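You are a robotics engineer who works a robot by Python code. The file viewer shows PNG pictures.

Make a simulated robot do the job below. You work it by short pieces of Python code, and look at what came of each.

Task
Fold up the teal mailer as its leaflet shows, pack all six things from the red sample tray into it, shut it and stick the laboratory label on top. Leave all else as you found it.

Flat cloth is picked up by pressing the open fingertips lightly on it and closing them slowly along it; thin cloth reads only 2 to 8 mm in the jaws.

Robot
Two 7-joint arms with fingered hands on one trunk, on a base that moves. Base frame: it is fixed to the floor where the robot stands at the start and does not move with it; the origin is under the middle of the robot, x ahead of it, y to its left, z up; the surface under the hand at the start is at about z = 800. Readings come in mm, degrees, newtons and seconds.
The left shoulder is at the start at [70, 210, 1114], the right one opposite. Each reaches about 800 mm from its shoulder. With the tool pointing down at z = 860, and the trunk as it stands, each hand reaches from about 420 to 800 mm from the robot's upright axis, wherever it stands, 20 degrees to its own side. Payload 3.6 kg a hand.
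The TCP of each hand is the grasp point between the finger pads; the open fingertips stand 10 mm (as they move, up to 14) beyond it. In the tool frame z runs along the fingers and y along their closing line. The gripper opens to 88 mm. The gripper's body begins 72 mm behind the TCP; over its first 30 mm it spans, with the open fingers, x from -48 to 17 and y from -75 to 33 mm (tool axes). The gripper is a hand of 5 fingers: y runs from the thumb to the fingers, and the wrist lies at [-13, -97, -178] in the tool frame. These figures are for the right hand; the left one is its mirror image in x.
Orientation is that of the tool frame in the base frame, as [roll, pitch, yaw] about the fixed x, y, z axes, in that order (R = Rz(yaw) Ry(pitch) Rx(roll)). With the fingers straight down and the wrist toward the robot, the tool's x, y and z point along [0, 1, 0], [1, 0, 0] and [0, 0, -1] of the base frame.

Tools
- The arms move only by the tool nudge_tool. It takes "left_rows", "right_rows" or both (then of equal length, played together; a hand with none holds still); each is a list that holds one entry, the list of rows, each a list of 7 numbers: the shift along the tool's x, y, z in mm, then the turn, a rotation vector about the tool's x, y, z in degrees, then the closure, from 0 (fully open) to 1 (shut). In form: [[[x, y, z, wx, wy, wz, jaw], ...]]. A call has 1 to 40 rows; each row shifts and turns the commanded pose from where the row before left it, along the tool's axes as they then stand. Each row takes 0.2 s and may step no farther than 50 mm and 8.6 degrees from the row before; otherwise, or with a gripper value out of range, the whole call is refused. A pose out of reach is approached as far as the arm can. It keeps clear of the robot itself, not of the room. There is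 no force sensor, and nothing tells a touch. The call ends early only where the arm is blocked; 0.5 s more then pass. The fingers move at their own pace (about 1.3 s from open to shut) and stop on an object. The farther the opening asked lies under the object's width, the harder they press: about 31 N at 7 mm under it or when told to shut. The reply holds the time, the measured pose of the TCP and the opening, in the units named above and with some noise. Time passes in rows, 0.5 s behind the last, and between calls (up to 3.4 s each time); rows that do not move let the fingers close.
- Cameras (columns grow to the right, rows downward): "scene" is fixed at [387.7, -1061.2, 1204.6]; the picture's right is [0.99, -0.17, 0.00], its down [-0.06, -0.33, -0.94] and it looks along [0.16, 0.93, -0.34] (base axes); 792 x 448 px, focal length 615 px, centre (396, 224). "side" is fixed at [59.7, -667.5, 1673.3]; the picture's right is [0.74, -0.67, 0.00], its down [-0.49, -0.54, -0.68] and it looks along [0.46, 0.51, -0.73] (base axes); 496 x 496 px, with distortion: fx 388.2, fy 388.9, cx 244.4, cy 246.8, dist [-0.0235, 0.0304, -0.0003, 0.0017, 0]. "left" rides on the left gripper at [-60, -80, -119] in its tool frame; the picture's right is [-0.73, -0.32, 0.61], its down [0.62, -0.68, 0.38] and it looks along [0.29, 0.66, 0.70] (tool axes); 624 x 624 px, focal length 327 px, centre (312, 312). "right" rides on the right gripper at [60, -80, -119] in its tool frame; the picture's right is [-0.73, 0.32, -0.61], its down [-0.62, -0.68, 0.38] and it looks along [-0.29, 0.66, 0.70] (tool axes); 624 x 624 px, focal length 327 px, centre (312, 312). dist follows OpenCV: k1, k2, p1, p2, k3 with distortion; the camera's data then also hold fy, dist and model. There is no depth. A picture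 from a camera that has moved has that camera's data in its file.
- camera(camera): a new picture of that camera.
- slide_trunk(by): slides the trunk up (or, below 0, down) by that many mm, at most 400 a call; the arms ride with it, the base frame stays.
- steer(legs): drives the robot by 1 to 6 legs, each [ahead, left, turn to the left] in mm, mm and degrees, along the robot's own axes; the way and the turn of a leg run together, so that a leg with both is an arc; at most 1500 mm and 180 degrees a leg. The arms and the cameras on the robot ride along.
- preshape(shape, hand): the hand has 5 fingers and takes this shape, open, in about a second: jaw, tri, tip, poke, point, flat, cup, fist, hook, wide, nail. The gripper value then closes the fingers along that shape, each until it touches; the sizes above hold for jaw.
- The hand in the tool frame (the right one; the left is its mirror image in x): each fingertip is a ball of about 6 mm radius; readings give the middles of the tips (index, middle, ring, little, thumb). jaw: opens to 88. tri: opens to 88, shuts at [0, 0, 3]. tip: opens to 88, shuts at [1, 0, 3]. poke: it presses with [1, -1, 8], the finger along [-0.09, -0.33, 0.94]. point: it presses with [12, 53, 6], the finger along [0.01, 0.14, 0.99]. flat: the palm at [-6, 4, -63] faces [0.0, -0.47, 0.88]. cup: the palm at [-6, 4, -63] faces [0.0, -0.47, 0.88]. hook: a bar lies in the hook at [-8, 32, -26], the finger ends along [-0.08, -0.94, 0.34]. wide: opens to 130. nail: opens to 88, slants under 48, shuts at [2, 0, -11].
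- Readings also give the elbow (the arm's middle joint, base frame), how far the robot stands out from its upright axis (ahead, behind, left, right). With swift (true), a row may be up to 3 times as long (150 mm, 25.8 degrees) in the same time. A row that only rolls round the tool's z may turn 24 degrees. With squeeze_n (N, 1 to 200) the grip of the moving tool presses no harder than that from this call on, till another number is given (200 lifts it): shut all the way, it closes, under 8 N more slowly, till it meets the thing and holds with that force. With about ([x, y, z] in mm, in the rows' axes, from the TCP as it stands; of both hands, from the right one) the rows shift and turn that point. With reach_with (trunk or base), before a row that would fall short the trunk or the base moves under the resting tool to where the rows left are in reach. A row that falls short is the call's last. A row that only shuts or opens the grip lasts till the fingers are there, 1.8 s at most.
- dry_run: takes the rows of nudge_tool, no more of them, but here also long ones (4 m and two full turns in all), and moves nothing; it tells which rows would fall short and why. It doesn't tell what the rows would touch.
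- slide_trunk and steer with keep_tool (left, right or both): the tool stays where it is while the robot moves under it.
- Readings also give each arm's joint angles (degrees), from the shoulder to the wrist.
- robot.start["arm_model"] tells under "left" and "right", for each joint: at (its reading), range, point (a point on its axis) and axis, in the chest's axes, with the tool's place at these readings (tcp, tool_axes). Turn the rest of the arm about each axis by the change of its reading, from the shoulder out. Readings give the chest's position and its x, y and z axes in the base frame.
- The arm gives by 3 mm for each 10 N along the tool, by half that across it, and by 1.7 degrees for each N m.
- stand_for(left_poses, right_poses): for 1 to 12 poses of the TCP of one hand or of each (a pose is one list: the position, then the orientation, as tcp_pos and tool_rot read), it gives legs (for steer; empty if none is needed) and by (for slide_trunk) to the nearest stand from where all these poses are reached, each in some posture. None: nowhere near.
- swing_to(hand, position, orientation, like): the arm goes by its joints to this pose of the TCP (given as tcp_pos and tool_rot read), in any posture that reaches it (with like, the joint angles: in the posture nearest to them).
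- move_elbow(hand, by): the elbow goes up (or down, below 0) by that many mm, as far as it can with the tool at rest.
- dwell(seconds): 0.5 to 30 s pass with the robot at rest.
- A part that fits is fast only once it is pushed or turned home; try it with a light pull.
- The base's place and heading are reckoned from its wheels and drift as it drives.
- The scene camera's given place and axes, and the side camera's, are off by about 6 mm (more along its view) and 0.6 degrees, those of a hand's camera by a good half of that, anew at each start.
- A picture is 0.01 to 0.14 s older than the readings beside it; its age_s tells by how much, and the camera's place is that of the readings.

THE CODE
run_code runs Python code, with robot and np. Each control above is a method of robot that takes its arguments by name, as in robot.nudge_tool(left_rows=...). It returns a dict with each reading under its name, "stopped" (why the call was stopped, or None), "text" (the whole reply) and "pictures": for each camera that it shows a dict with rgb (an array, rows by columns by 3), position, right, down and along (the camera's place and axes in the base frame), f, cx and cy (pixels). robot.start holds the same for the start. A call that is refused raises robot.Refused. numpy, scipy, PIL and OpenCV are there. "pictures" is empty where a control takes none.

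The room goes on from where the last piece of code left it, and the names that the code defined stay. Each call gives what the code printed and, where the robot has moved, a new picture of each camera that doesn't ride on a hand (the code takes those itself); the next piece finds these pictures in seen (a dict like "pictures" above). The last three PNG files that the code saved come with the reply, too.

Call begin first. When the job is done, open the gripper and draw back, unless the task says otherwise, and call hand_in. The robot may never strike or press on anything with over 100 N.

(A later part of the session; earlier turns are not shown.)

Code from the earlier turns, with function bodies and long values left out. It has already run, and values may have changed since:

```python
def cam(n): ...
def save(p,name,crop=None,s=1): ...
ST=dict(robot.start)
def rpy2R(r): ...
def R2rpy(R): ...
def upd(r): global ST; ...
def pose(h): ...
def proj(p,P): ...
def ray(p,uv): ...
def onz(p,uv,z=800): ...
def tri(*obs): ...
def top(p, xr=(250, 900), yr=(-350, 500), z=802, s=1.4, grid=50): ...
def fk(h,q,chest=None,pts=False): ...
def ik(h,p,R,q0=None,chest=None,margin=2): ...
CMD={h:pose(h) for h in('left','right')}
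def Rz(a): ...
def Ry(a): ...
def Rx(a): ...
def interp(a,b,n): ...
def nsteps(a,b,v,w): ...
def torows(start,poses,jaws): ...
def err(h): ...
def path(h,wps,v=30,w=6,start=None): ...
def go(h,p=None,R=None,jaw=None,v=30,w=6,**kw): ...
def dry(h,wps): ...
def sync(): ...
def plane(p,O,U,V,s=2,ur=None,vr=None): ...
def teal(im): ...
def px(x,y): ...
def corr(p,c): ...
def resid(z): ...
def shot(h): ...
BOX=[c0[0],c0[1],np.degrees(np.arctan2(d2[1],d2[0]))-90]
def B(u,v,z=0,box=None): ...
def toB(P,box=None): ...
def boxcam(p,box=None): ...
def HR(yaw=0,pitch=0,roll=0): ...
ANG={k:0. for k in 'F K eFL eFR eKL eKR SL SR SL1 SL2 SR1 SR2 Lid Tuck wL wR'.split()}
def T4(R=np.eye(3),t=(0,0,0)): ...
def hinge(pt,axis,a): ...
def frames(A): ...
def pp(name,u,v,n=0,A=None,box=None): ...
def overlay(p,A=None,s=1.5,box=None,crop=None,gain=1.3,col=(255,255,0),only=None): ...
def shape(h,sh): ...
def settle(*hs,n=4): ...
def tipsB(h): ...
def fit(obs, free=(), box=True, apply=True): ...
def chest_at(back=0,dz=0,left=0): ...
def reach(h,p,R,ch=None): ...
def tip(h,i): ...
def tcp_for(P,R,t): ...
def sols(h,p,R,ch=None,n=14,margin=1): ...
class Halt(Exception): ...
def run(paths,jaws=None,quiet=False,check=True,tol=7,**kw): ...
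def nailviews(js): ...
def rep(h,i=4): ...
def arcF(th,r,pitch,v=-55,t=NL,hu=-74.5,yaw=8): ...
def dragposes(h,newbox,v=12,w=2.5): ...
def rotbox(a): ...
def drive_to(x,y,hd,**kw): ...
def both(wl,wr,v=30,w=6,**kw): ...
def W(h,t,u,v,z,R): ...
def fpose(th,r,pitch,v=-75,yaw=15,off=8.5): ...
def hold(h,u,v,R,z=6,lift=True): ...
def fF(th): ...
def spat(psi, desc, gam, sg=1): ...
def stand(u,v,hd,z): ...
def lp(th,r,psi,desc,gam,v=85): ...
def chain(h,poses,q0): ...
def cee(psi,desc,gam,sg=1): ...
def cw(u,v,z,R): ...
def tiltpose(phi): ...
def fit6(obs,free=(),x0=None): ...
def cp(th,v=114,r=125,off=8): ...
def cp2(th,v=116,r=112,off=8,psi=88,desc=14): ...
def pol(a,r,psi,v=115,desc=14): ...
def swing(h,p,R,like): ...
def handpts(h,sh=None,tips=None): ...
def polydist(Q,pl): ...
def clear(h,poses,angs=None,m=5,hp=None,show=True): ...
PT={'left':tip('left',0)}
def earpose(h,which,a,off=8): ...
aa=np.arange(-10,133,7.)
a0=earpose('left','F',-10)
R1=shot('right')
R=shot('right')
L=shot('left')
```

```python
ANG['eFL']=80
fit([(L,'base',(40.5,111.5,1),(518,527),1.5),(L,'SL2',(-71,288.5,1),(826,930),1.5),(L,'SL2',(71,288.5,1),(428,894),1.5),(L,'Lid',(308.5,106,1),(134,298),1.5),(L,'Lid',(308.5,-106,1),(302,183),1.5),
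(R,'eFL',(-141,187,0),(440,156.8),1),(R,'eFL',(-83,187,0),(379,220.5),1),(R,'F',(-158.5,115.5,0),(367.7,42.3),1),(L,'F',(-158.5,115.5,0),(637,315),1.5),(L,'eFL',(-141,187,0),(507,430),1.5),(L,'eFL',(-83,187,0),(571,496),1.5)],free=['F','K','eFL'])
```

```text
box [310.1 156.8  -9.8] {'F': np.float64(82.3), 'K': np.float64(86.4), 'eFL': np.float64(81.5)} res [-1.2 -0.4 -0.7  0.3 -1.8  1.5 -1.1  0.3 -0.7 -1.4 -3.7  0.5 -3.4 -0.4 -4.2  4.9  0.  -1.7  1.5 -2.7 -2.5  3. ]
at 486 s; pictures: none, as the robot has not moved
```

```python
def earpose(h,which,a,off=8):
    sg=1 if h=='left' else -1;n='e'+which+('L' if sg>0 else 'R');su=-1 if which=='F' else 1
    z=np.interp(a,[70,130],[16,22]);r=np.interp(a,[70,130],[62,60])
    P=pp(n,su*(77+z-1.5),sg*(115.5+r),-off,A={n:a,'F':90,'K':89})
    if which=='F': R=HR(-sg*np.interp(a,[0,60,135],[55,65,100]),-20)
    else: R=HR(-sg*np.interp(a,[0,30,90,135],[115,105,80,65]),-20)
    return tcp_for(P,R,PT[h]),R
aa=np.arange(-10,139,7.)
clear('left',[earpose('left','F',a) for a in aa],[{'eFL':max(a,0),'F':90} for a in aa],m=4)
clear('left',[earpose('left','K',a) for a in aa],[{'eKL':max(a,0),'eFL':90,'F':88,'K':89} for a in aa],m=4)
run({'left':path('left',[earpose('left','F',68)],v=15)+[earpose('left','F',a) for a in np.r_[np.arange(74,134,6.),137]]},quiet=True)
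run({'left':[earpose('left','F',a) for a in np.arange(130,72,-7.)]},quiet=True)
go('left',CMD['left'][0]+B(0,100,10)-B(0,0,0),v=20,quiet=True)
a0=earpose('left','K',-12);a1=(a0[0]+B(5,45,10)-B(0,0,0),a0[1])
P=path('left',[a1,a0],v=20);clear('left',P,[{'eFL':90}]*len(P))
run({'left':P})
L=shot('left');R=shot('right');save(overlay(R,{'eFL':90},s=2.2,crop=(200,0,624,330)),'r.png');save(overlay(L,{'eFL':90}),'l.png')
```

```text
left 22 poses; index/eFL:-0.3@2, index_tip/eFL:0.0@2
left 22 poses; thumb/eFL:-1.2@21, index_tip/eKL:0.3@21, index/eKL:0.5@21
left 12 poses; 
Traceback (most recent call last):
  File "code79", line 17, in <module>
    run({'left':P})
    ~~~^^^^^^^^^^^^
  File "code20", line 13, in run
    if 'fall short' in t: raise Halt('DRY '+t[:420])
                          ^^^^^^^^^^^^^^^^^^^^^^^^^^
Halt: DRY left hand would fall short: row 3, 4, 5, 6, 7, 8, 9 (row 3: joint 6 at its end (1 is at the shoulder); short by 9.0 mm and 2.0 degrees; no clear posture reaches the last pose from here; it does with the base 200.0 mm ahead and 0.0 to the left and the trunk moved by -150.0; with reach_with the robot looks for a place from which the rows are in reach)
left fingertips at the last pose, as now bent (base frame): [[435.0,
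at 496 s; pictures: scene, side
```

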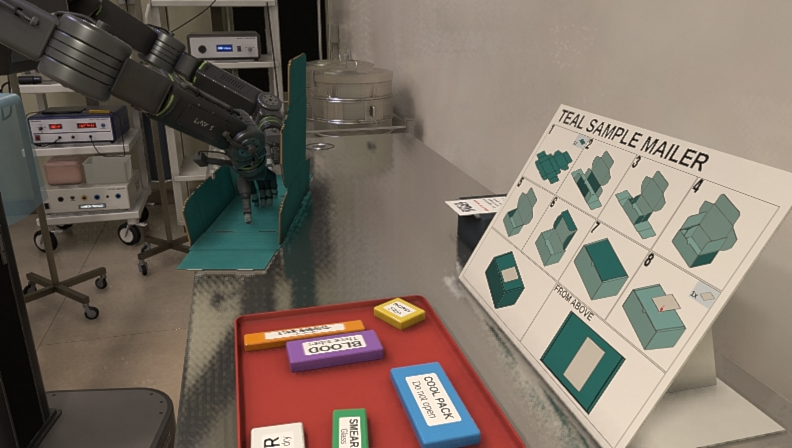

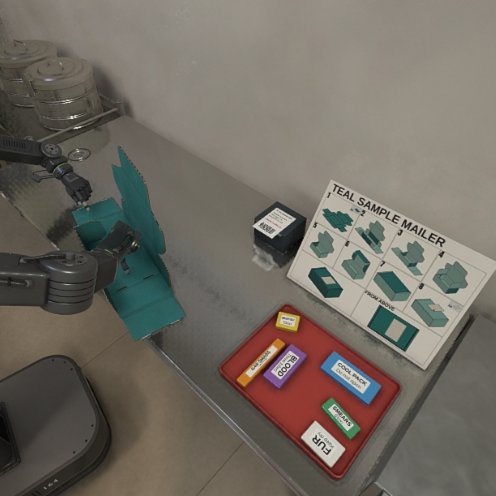

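```python
def kpose(h,a,yaw,pit,lean,z=16,r=62):
    sg=1 if h=='left' else -1;n='eK'+('L' if sg>0 else 'R')
    P=pp(n,77+z-1.5,sg*(115.5+r),-8,A={n:a,'K':89});R=Rz(BOX[2])@Ry(lean)@Rz(-BOX[2])@HR(-sg*yaw,pit)
    return tcp_for(P,R,PT[h]),R
ch0=chest_at(0,0)
for yaw,pit,lean in[(90,-20,8),(80,-20,12),(80,-30,12),(70,-25,20),(95,-10,5),(100,-20,0)]:
    ps=[kpose('left',a,yaw,pit,lean) for a in(-10,0,20)]
    print(yaw,pit,lean,[[ (lambda s:s[0][0] if s else None)(sols('left',*ps[0],chest_at(b,dz),n=3))] for b,dz in[(0,0),(0,-100),(-80,-100),(-140,-100)]],end=' ')
    clear('left',ps,[{'eKL':max(a,0),'eFL':90,'K':89} for a in(-10,0,20)],m=2)
print(toB(ST['chest position']))
```

```text
90 -20 8 [[None], [None], [7], [20]] left 3 poses; index_tip/eKL:-0.3@2, index/eKL:0.5@2
80 -20 12 [[None], [None], [19], [21]] left 3 poses; index_tip/eKL:-0.3@2, index/eKL:0.8@2
80 -30 12 [[None], [None], [14], [24]] left 3 poses; index_tip/eKL:-0.2@2, index/eKL:0.7@1
70 -25 20 [[None], [None], [22], [21]] left 3 poses; index_tip/eKL:-0.1@2, index/eKL:1.5@1
95 -10 5 [[None], [None], [11], [22]] left 3 poses; index_tip/eKL:-0.4@2, index/eKL:-0.2@2
100 -20 0 [[None], [None], [None], [15]] left 3 poses; index/eKL:-0.4@1, index_tip/eKL:-0.4@2
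[-495.6  -24.5  446.4]
at 496 s; pictures: none, as the robot has not moved
```

```python
go('right',CMD['right'][0]+[0,0,25],v=10,quiet=True)
go('left',B(0,260,90),HR(-80,-5),quiet=True)
t=B(-370,0);drive_to(t[0],t[1],BOX[2],keep_tool='both')
r=upd(robot.slide_trunk(by=float(1170-ST['chest position'][2]),keep_tool='both'));settle('left','right',n=1)
print(toB(pose('left')[0]),toB(pose('right')[0]),ST['left_joint angles'],ST['right_joint angles'])
L=shot('left');R=shot('right');save(overlay(R,{'eFL':90},s=2.2,crop=(200,0,624,330)),'r.png');save(overlay(L,{'eFL':90}),'l.png')
```

```text
None  [-54.2, 219.0, -9.6]
[ -1.  260.8  88. ] [ -5.3 -17.   30.1] [51.4, 84.8, -72.0, 119.3, 115.8, -47.9, -63.8] [87.1, 36.0, -119.4, 117.8, 75.8, -27.3, -6.3]
at 508 s; pictures: scene, side, r.png, l.png
```

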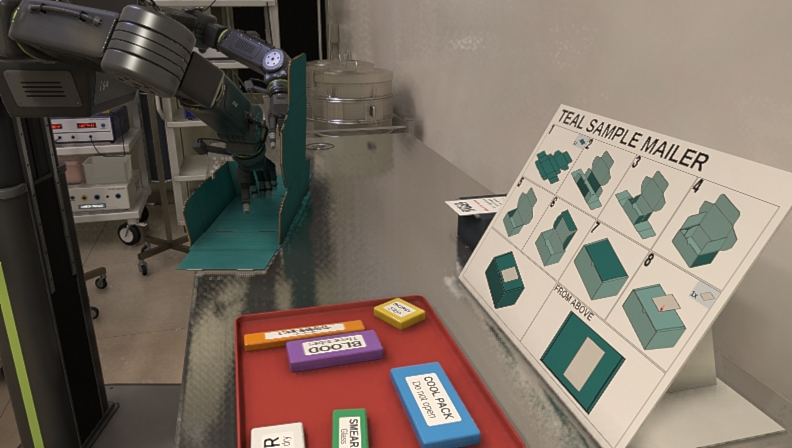

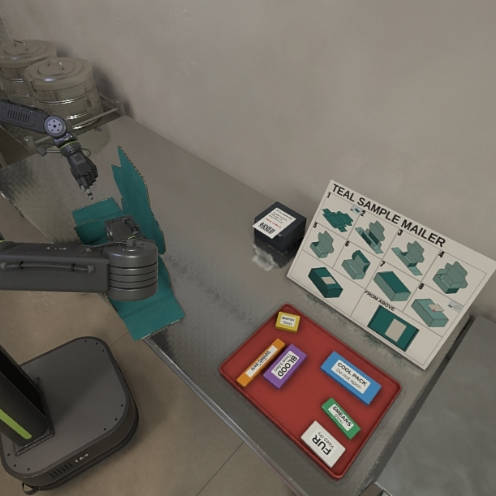

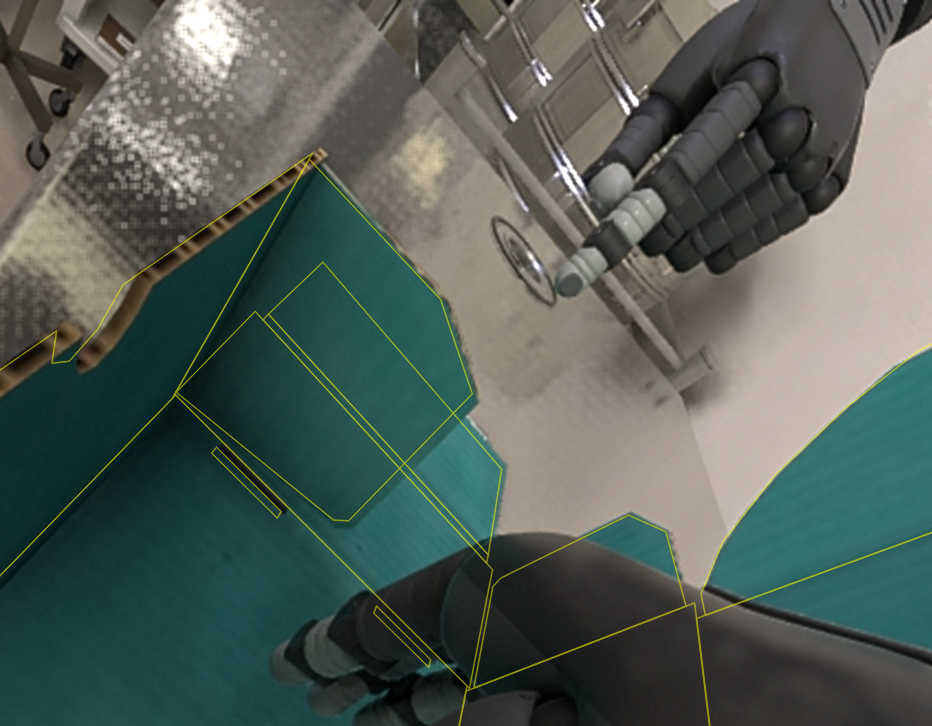

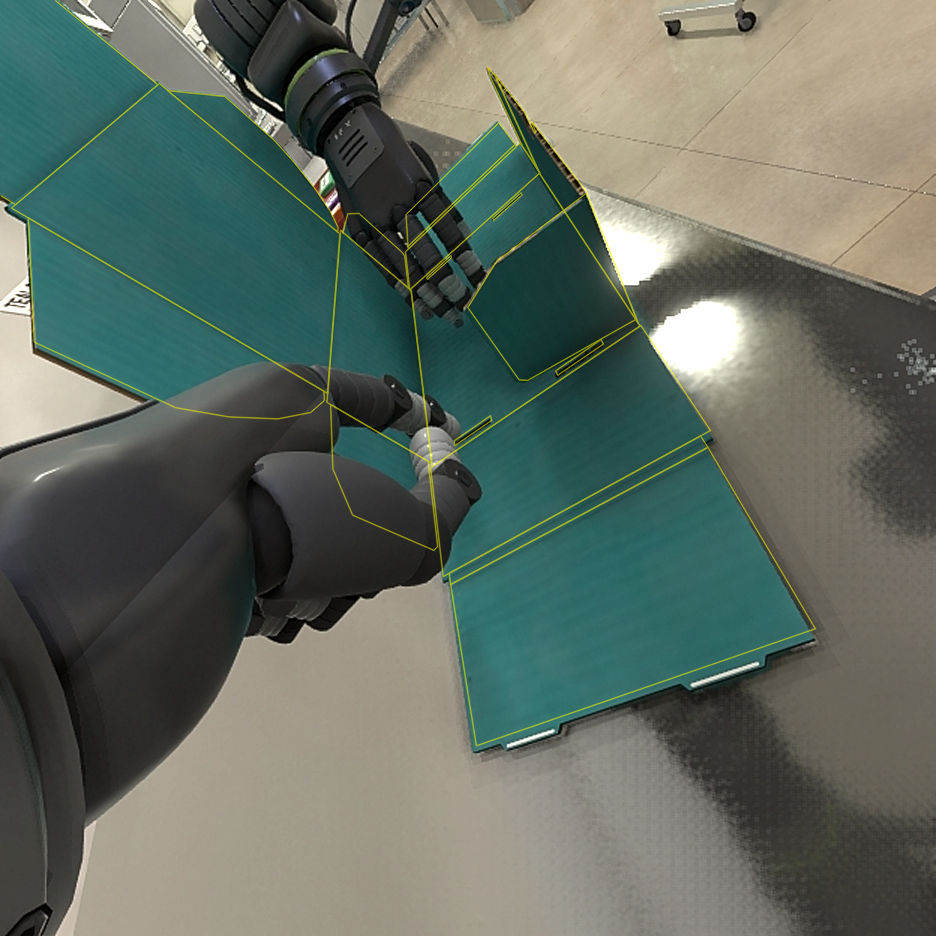

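```python
ANG.update(eFL=90,F=83);c=B(1,1.5);BOX[:2]=c[:2]
def kp(h,a): return kpose(h,a,np.interp(a,[0,60,135],[85,88,73]),-20,np.interp(a,[0,60],[10,0]),z=np.interp(a,[70,130],[16,22]),r=np.interp(a,[70,130],[62,60]))
aa=np.arange(-12,138,7.)
clear('left',[kp('left',a) for a in aa],[{'eKL':max(a,0),'K':88} for a in aa],m=4)
go('right',B(-8,-20,4),v=5,tol=11)
a0=kp('left',-12);a1=(a0[0]+B(5,45,25)-B(0,0,0),a0[1])
P=path('left',[a1,a0],v=20);clear('left',P)
run({'left':P})
run({'left':[kp('left',a) for a in np.r_[np.arange(-6,60,4.),np.arange(60,133,6.),135]]});print(tipsB('left')[0])
R1=shot('right');L1=shot('left')
run({'left':[kp('left',a) for a in np.arange(128,70,-7.)]},quiet=True)
go('left',CMD['left'][0]+B(-20,70,30)-B(0,0,0),v=15,quiet=True);go('left',B(-20,240,130),HR(-75,0),quiet=True)
L=shot('left');save(overlay(L1,{'eKL':130}),'a.png');save(overlay(L,{'eKL':90}),'l.png')
```

```text
left 22 poses; index_tip/eKL:-0.6@9, index/eKL:-0.3@8
right B [ -8.6 -19.2  10.1] err [-0.5  0.9  6.1] [ 1.3 -0.7 -0.1] gap 81.3 q [  84.   36. -120.  116.   73.  -25.   -7.]
left 10 poses; 
left B [103.4 224.7  -3. ] err [ 1.1 -0.1  0.9] [ 0.   0.  -0.2] gap 0.0 q [ 50.  53. -72.  73. 134. -65. -87.]
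left B [ 26.8 131.1   4.5] err [0.6 1.7 0.1] [-0.  -0.4 -0.1] gap 80.5 q [ 45.  65. -82. 112. 114. -21. -65.]
[29.  81.  22.2]
at 526 s; pictures: scene, side, a.png, l.png
```

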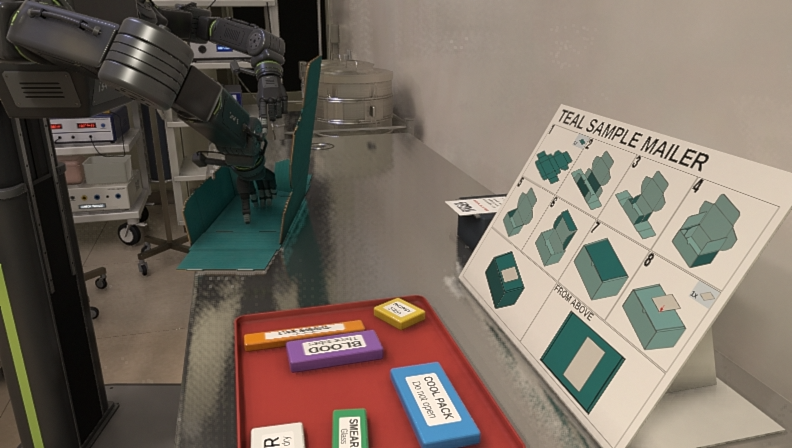

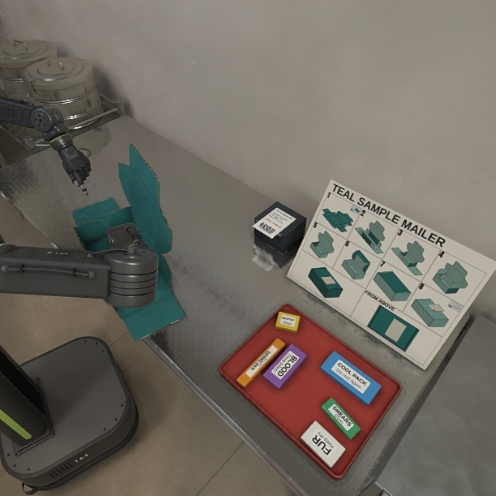

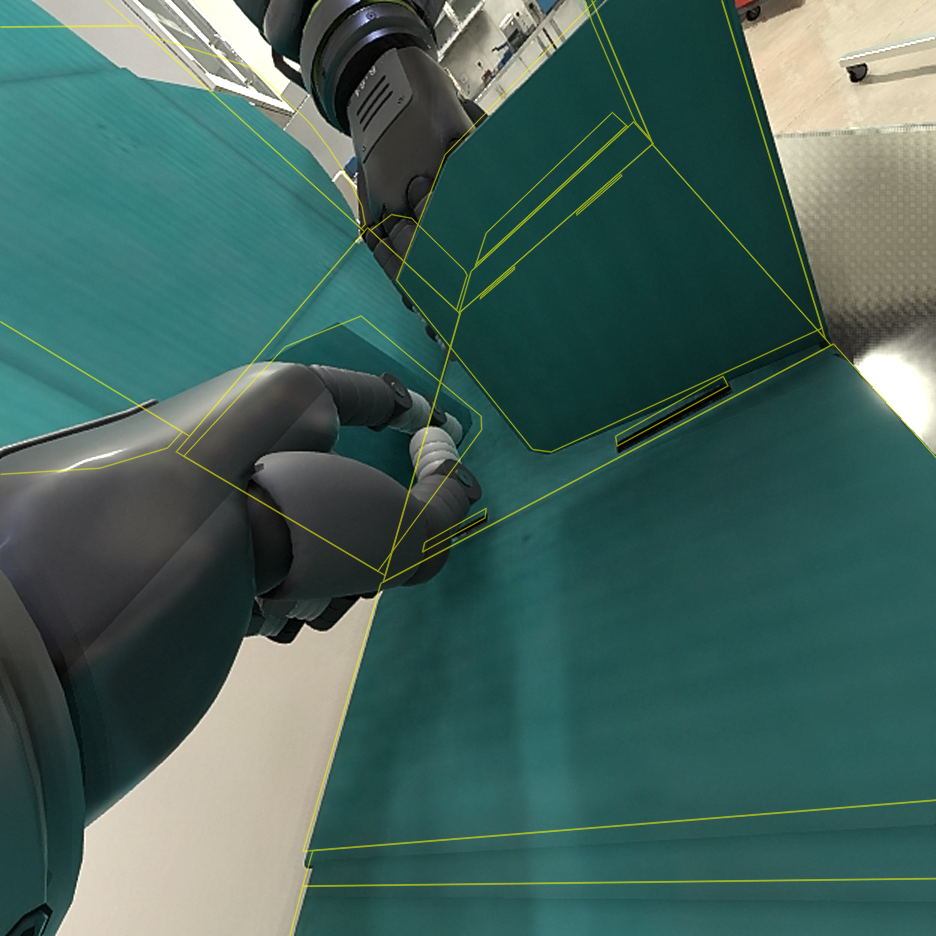

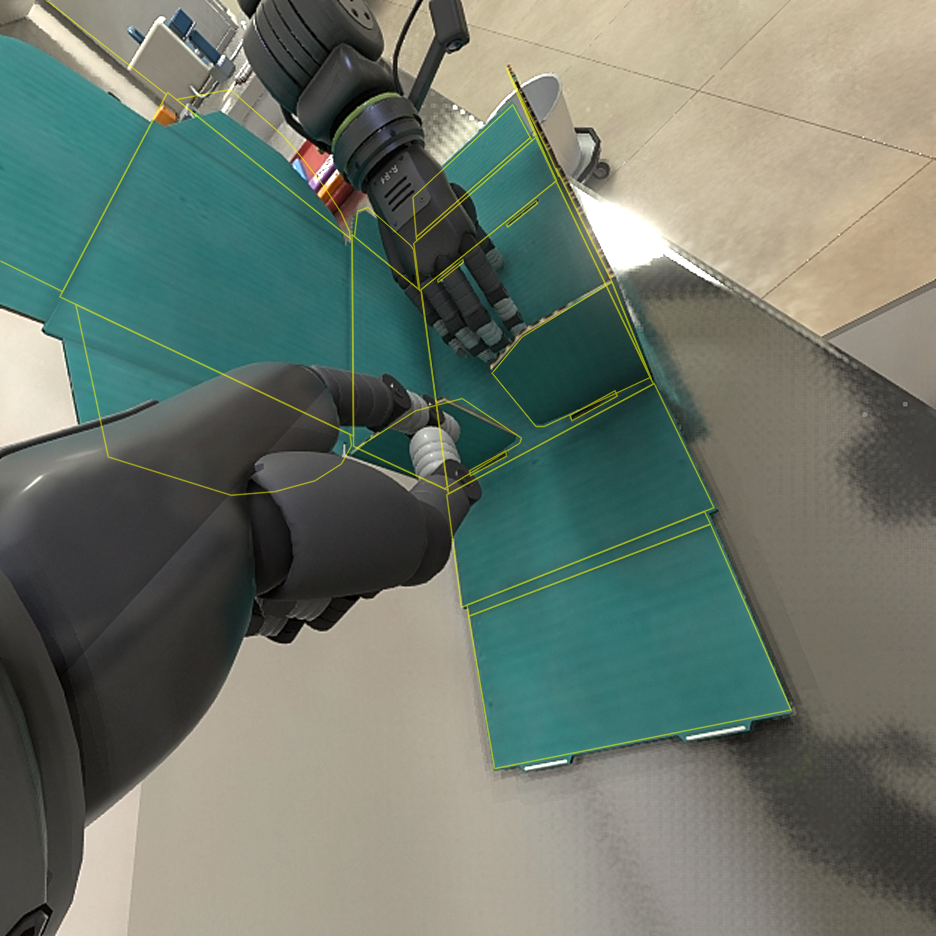

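```python
ANG.update(eKL=87,K=82,Lid=-2)
go('right',B(-8,-20,120),v=20,quiet=True);go('right',B(-30,-240,130),HR(70,0),quiet=True)
shape('right','point');PT['right']=tip('right',0);shape('left','jaw')
P=path('left',[(B(-10,20,125),HR(-90,0)),(B(-10,20,11),None)]);clear('left',P,m=8)
go('left',B(-10,20,125),HR(-90,0));go('left',B(-10,20,25),quiet=True);go('left',B(-10,20,4),v=5,tol=11)
def earF(h,a):
    sg=1 if h=='left' else -1;n='eF'+('L' if sg>0 else 'R')
    z=np.interp(a,[70,130],[16,22]);r=np.interp(a,[70,130],[62,60])
    P=pp(n,-(77+z-1.5),sg*(115.5+r),-8,A={n:a,'F':88});R=HR(-sg*np.interp(a,[0,60,135],[55,65,100]),-20)
    return tcp_for(P,R,PT[h]),R
a0=earF('right',-14)
P=path('right',[(a0[0]+[0,0,100],a0[1]),a0],v=20);clear('right',P)
run({'right':P})
R=shot('right');save(overlay(R),'r.png');print(tipsB('right')[0])
```

```text
left 12 poses; middle_tip/base:-1.8@11, thumb_tip/base:-1.5@11, index_tip/base:0.0@11, middle_tip/table:1.2@11, thumb_tip/table:1.5@11, ring_tip/base:1.7@11, index_tip/table:3.0@11, middle/base:3.4@11, thumb/base:4.4@11, ring_tip/table:4.7@11, index/base:5.3@11, middle/table:6.4@11, ring/base:6.8@11, thumb/table:7.4@11
left B [-10.1  20.4 124.5] err [ 0.   0.4 -0.5] [ 0.1 -0.1 -0.3] gap 79.2 q [ 57.  41. -68. 126.  78. -67. -14.]
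left B [-10.4  20.3  11.4] err [-0.4  0.3  7.4] [-1.2 -0.3 -0.3] gap 77.9 q [ 45.  41. -74. 116.  68. -55. -24.]
right 10 poses; 
Traceback (most recent call last):
  File "code83", line 14, in <module>
    run({'right':P})
    ~~~^^^^^^^^^^^^^
  File "code20", line 13, in run
    if 'fall short' in t: raise Halt('DRY '+t[:420])
                          ^^^^^^^^^^^^^^^^^^^^^^^^^^
Halt: DRY right hand would fall short: row 3, 4, 5 (row 3: joint 4 at its end (1 is at the shoulder); short by 7.0 mm and 2.0 degrees; another posture of the arm reaches the last pose; with reach_with the robot looks for a place from which the rows are in reach)
right fingertips at the last pose, as now bent (base frame): [[181.0, 1.0, 812.0], [145.0, -62.0, 840.0], [152.0, -73.0, 843.0], [158.0, -81.0, 848.0], [156.0, -18.0,
at 541 s; pictures: scene, side
```

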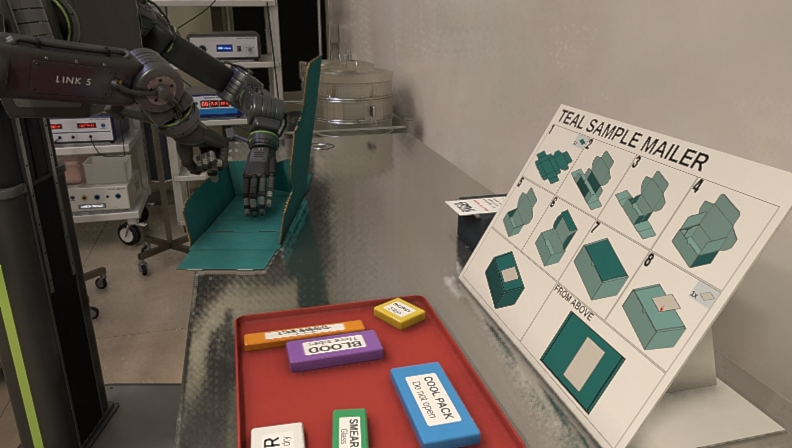

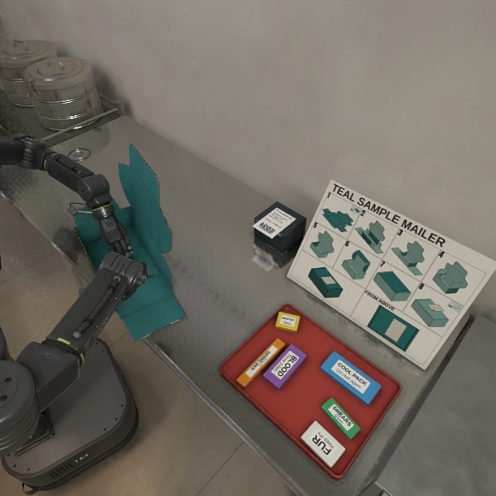

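```python
P=path('right',[(B(-40,-290,50),HR(70,-10)),(a0[0]+B(-3,-45,15)-B(0,0,0),a0[1]),a0],v=20);clear('right',P)
run({'right':P})
R=shot('right');save(overlay(R),'r.png');print(tipsB('right')[0])
```

```text
right 13 poses; 
Traceback (most recent call last):
  File "code84", line 3, in <module>
    run({'right':P})
    ~~~^^^^^^^^^^^^^
  File "code20", line 13, in run
    if 'fall short' in t: raise Halt('DRY '+t[:420])
                          ^^^^^^^^^^^^^^^^^^^^^^^^^^
Halt: DRY right hand would fall short: row 11, 12, 13 (row 11: joint 3, 5 at its end (1 is at the shoulder); short by 4.0 mm and 0.0 degrees; another posture of the arm reaches the last pose; with reach_with the robot looks for a place from which the rows are in reach)
right fingertips at the last pose, as now bent (base frame): [[181.0, 1.0, 812.0], [145.0, -62.0, 840.0], [152.0, -73.0, 843.0], [158.0, -81.0, 848.0], [156.0,
at 543 s; pictures: scene, side
```

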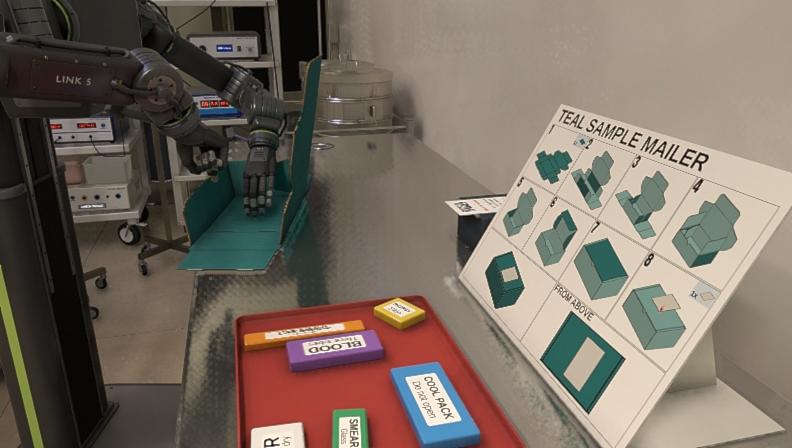

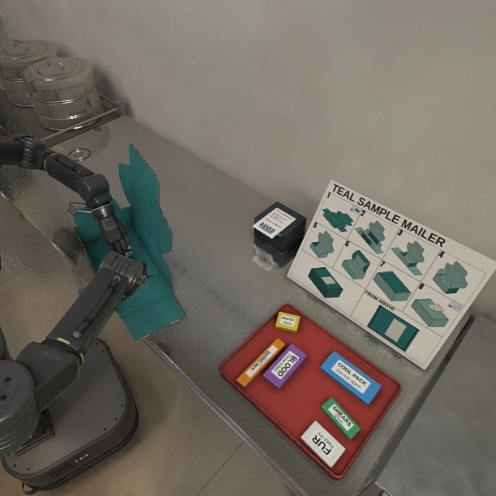

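```python
def earF(h,a,y0=72,p0=-12,l0=-4):
    sg=1 if h=='left' else -1;n='eF'+('L' if sg>0 else 'R')
    z=np.interp(a,[70,130],[16,22]);r=np.interp(a,[70,130],[62,60])
    P=pp(n,-(77+z-1.5),sg*(115.5+r),-8,A={n:a,'F':88});R=Rz(BOX[2])@Ry(np.interp(a,[0,40],[l0,0]))@Rz(-BOX[2])@HR(-sg*np.interp(a,[0,60,135],[y0,75,100]),np.interp(a,[0,60],[p0,-20]))
    return tcp_for(P,R,PT[h]),R
print(ST['right_joint angles'])
for prm in[(72,-12,-4),(65,-10,0),(80,-15,-6),(60,-5,0)]:
    a0=earF('right',-14,*prm);aa=np.arange(-7,138,12.)
    P=path('right',[(B(-40,-290,50),HR(70,-10)),(a0[0]+B(-3,-45,15)-B(0,0,0),a0[1]),a0],v=25)+[earF('right',a,*prm) for a in aa]
    print(prm,robot.dry_run(right_rows=[torows(CMD['right'],P,[0]*len(P))])['text'][:150].split('\n')[0]);clear('right',P[-len(aa):],[{'eFR':max(a,0),'F':88} for a in aa],m=2)
```

```text
[99.2, 90.3, -114.0, 135.1, 98.8, -46.9, -33.7]
(72, -12, -4) every row is in reach
right 13 poses; index/eFR:-0.3@1, index_tip/eFR:1.0@1
(65, -10, 0) every row is in reach
right 13 poses; index/eFR:-1.4@1, index_tip/eFR:1.2@1
(80, -15, -6) every row is in reach
right 13 poses; index/eFR:0.2@1, index_tip/eFR:0.7@1
(60, -5, 0) every row is in reach
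right 13 poses; index/eFR:-2.1@1, index_tip/eFR:1.4@1
at 546 s; pictures: scene, side
```

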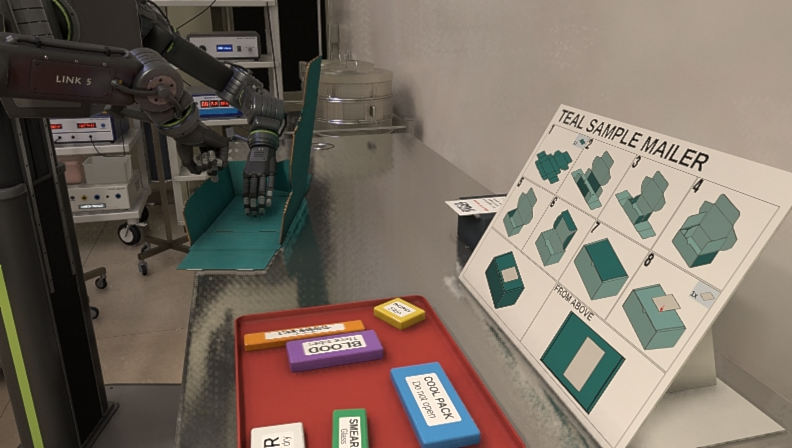

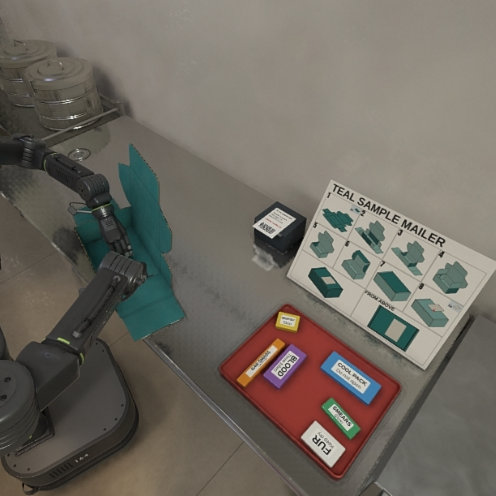

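```python
prm=(75,-12,-7);a0=earF('right',-14,*prm)
run({'right':path('right',[(B(-40,-290,50),HR(70,-10)),(a0[0]+B(-3,-45,15)-B(0,0,0),a0[1]),a0],v=20)})
run({'right':[earF('right',a,*prm) for a in np.r_[np.arange(-8,60,4.),np.arange(60,133,6.),137]]});print(tipsB('right')[0])
L1=shot('left')
run({'right':[earF('right',a,*prm) for a in np.arange(130,72,-7.)]},quiet=True)
go('right',CMD['right'][0]+B(0,-80,25)-B(0,0,0),v=20,quiet=True);go('right',B(-10,-240,120),HR(75,0),quiet=True)
L=shot('left');R=shot('right');save(np.hstack([overlay(L1,{'eFR':130},s=2.2,crop=(104,0,424,290)),overlay(L,{'eFR':90},s=2.2,crop=(104,0,424,290))]),'l.png');save(overlay(R,{'eFR':90}),'r.png')
```

```text
right B [-100.9 -229.     4.4] err [-0.5 -2.  -1.1] [ 0.1 -0.2  0.1] gap 0.0 q [  81.   91. -135.  129.  135.  -12. -105.]
right B [ -12.5 -125.5    6.3] err [-2.4 -0.9 -0.6] [-0.1 -0.2 -0.1] gap 0.0 q [  67.   59. -106.  106.  140.  -38.  -98.]
[-32.8 -77.1  25.3]
at 562 s; pictures: scene, side, l.png, r.png
```

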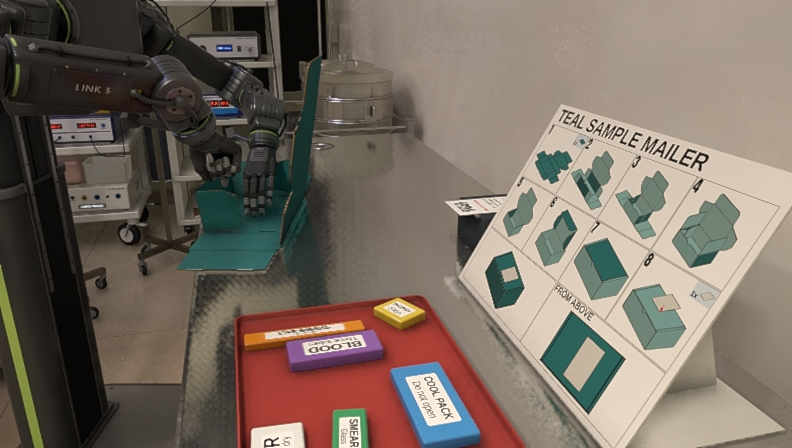

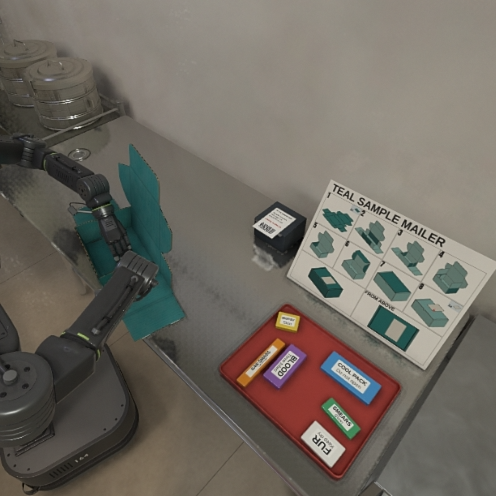

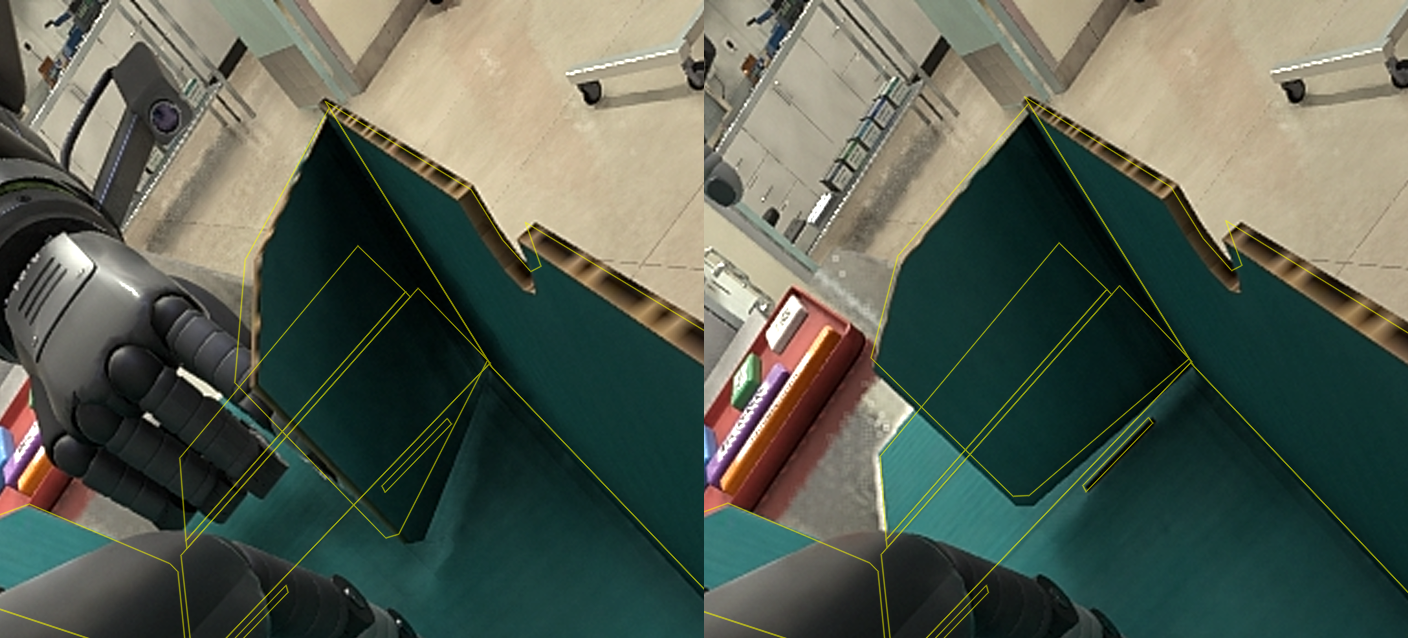

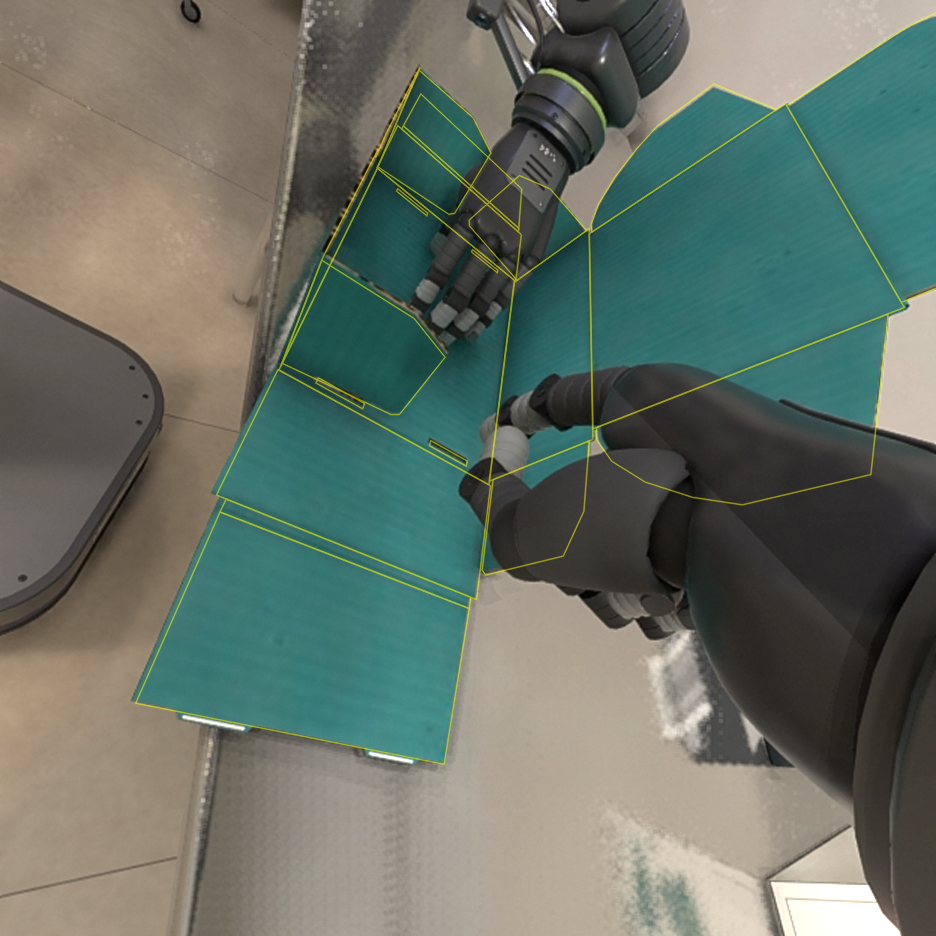

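```python
ANG.update(eFR=91,F=84)
a0=kp('right',-14);a1=(a0[0]+B(5,-45,25)-B(0,0,0),a0[1])
P=path('right',[(B(20,-280,80),HR(80,-10)),a1,a0],v=20);clear('right',P)
run({'right':P})
run({'right':[kp('right',a) for a in np.r_[np.arange(-8,60,4.),np.arange(60,133,6.),136]]});print(tipsB('right')[0])
run({'right':[kp('right',a) for a in np.arange(128,70,-7.)]},quiet=True)
go('right',CMD['right'][0]+B(-20,-70,30)-B(0,0,0),v=15,quiet=True);go('right',B(-50,-220,150),HR(75,10),quiet=True)
R=shot('right');ANG['eKR']=88;save(overlay(R,s=2),'r.png')
```

```text
right 13 poses; 
right B [ 103.9 -226.8   -3.6] err [-1.2 -2.  -1.4] [-0.2 -0.1  0.3] gap 80.8 q [ 57.  53. -86.  71. 143. -61. -93.]
right B [  26.1 -131.2    5.3] err [-1.2 -1.8 -0.8] [-0.3 -0.1 -0. ] gap 0.0 q [ 58.  64. -98. 112. 125. -15. -74.]
[ 28.9 -80.3  23.5]
at 580 s; pictures: scene, side, r.png
```

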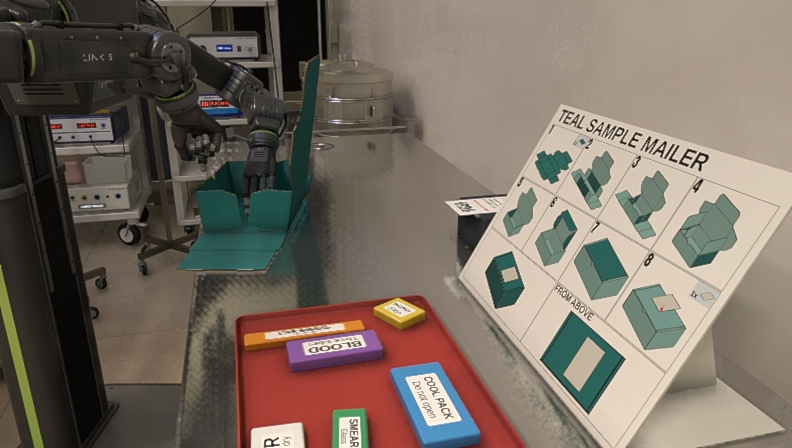

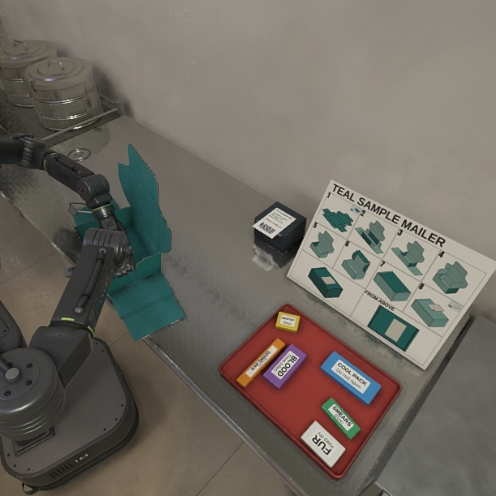

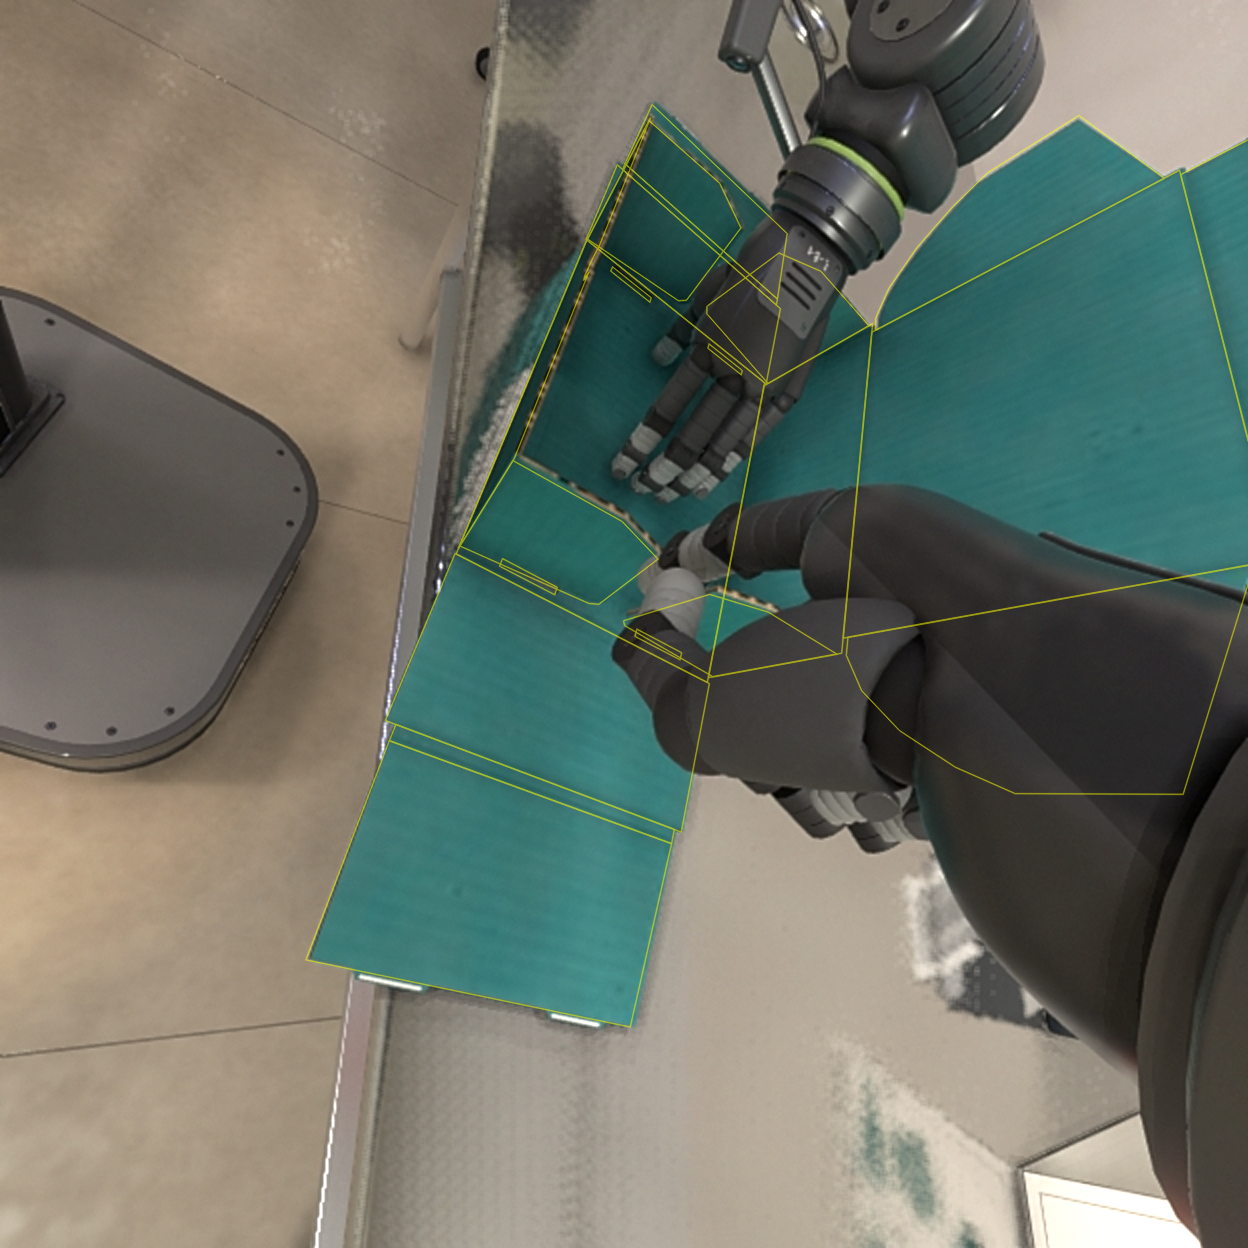

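```python
ANG['eKR']=92
for uv,z in[((388,1010),800),((362,1240),800),((368,1010),794),((343,1240),794),((345,1010),765),((318,1240),765)]: print(toB(onz(R,np.array(uv)/2,z)))
JO={'right':np.array([[5.3,48.6,2.1],[-9,50.3,2.8],[-23.9,50.5,.5],[-35.8,48.1,-16.3],[-.6,-49.3,.6]])}
JO['left']=JO['right']*[-1,1,1]
def sidepose(h,th,u=None,r=None,off=8):
    sg=1 if h=='left' else -1;a=np.radians(th)
    u=np.interp(th,[5,20,50,80],[-64,-50,-35,-15]) if u is None else u
    r=np.interp(th,[0,40,90],[153,150,148]) if r is None else r
    R=HR(-sg*np.interp(th,[0,20,50,80],[12,20,55,90]),np.interp(th,[0,25,50,85],[-72,-70,-58,-35]))
    return tcp_for(B(u,sg*(118.5+r*np.cos(a)+off*np.sin(a)),1.5+r*np.sin(a)-off*np.cos(a)),R,JO[h][0]),R
tt=np.arange(0,91,7.5);hp=handpts('right','jaw',JO['right'])
clear('right',[sidepose('right',t) for t in tt],[{'SR':t} for t in tt],hp=hp,m=3)
tr=[sidepose('right',t) for t in(0,25,50,90)]+[(B(-10,-85,70),HR(90,-25)),(B(-10,-115,45),HR(90,0))]
tl=[(B(-10,45,11),HR(-90,0))]
for st in [(-540,-40,0,1170),(-540,-80,0,1100),(-520,0,0,1170),(-500,50,-10,1170),(-560,0,-10,1170)]:
    ch=stand(*st);print(st,[(lambda s:s[0][0] if s else None)(sols('right',*t,ch,n=5)) for t in tr],[(lambda s:s[0][0] if s else None)(sols('left',*t,ch,n=4)) for t in tl])
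```

```text
[ -36.3 -298.9    0. ]
[ -18.7 -364.5    0. ]
[ -41.6 -300.9   -6. ]
[ -23.  -366.9   -6. ]
[ -41.9 -306.4  -35. ]
[ -21.6 -378.   -35. ]
right 13 poses; wrist/table:-139.3@0, flange/table:-116.0@0, cam/table:-114.2@0, thumb_tip/table:-106.1@0, thumb/table:-103.6@0, palm/table:-66.9@0, little/table:-18.5@0, ring/table:-14.1@0, index/table:-13.4@0, index_tip/table:-12.5@0, middle/table:-12.2@0, middle_tip/table:-11.1@0, ring_tip/table:-10.2@0, index/SR2:-8.2@3, middle/SR2:-7.9@1, little_tip/table:-7.3@0, middle_tip/SR2:-1.3@11, ring_tip/SR2:-0.4@11, index_tip/SR2:0.5@12, ring/SR2:0.8@11
(-540, -40, 0, 1170) [28, 34, 38, 24, 34, 27] [18]
(-540, -80, 0, 1100) [21, 37, 39, 30, 32, 24] [20]
(-520, 0, 0, 1170) [17, 21, 31, 21, 28, 28] [19]
(-500, 50, -10, 1170) [22, 29, 24, 12, 26, 27] [28]
(-560, 0, -10, 1170) [30, 36, 29, 8, 23, 27] [18]
at 580 s; pictures: none, as the robot has not moved
```

```python
go('left',B(-10,45,30),v=10,quiet=True)
t=B(-540,-40);drive_to(t[0],t[1],BOX[2],keep_tool='left')
shape('right','jaw');print(toB(pose('right')[0]),toB(pose('left')[0]))
go('right',B(-170,-250,130),HR(40,-15))
R=shot('right');L=shot('left');save(overlay(R),'r.png');save(overlay(L),'l.png')
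```

```text
None  [-227.3, 210.3, -9.8]
[-220.4 -259.2  147.5] [-10.5  46.3  30.3]
right B [-170.5 -250.9  130.7] err [-0.7 -0.8  0.7] [0.1 0.1 0.1] gap 87.9 q [ 58.  93. -83. 144.  44. -25.  33.]
at 591 s; pictures: scene, side, r.png, l.png
```

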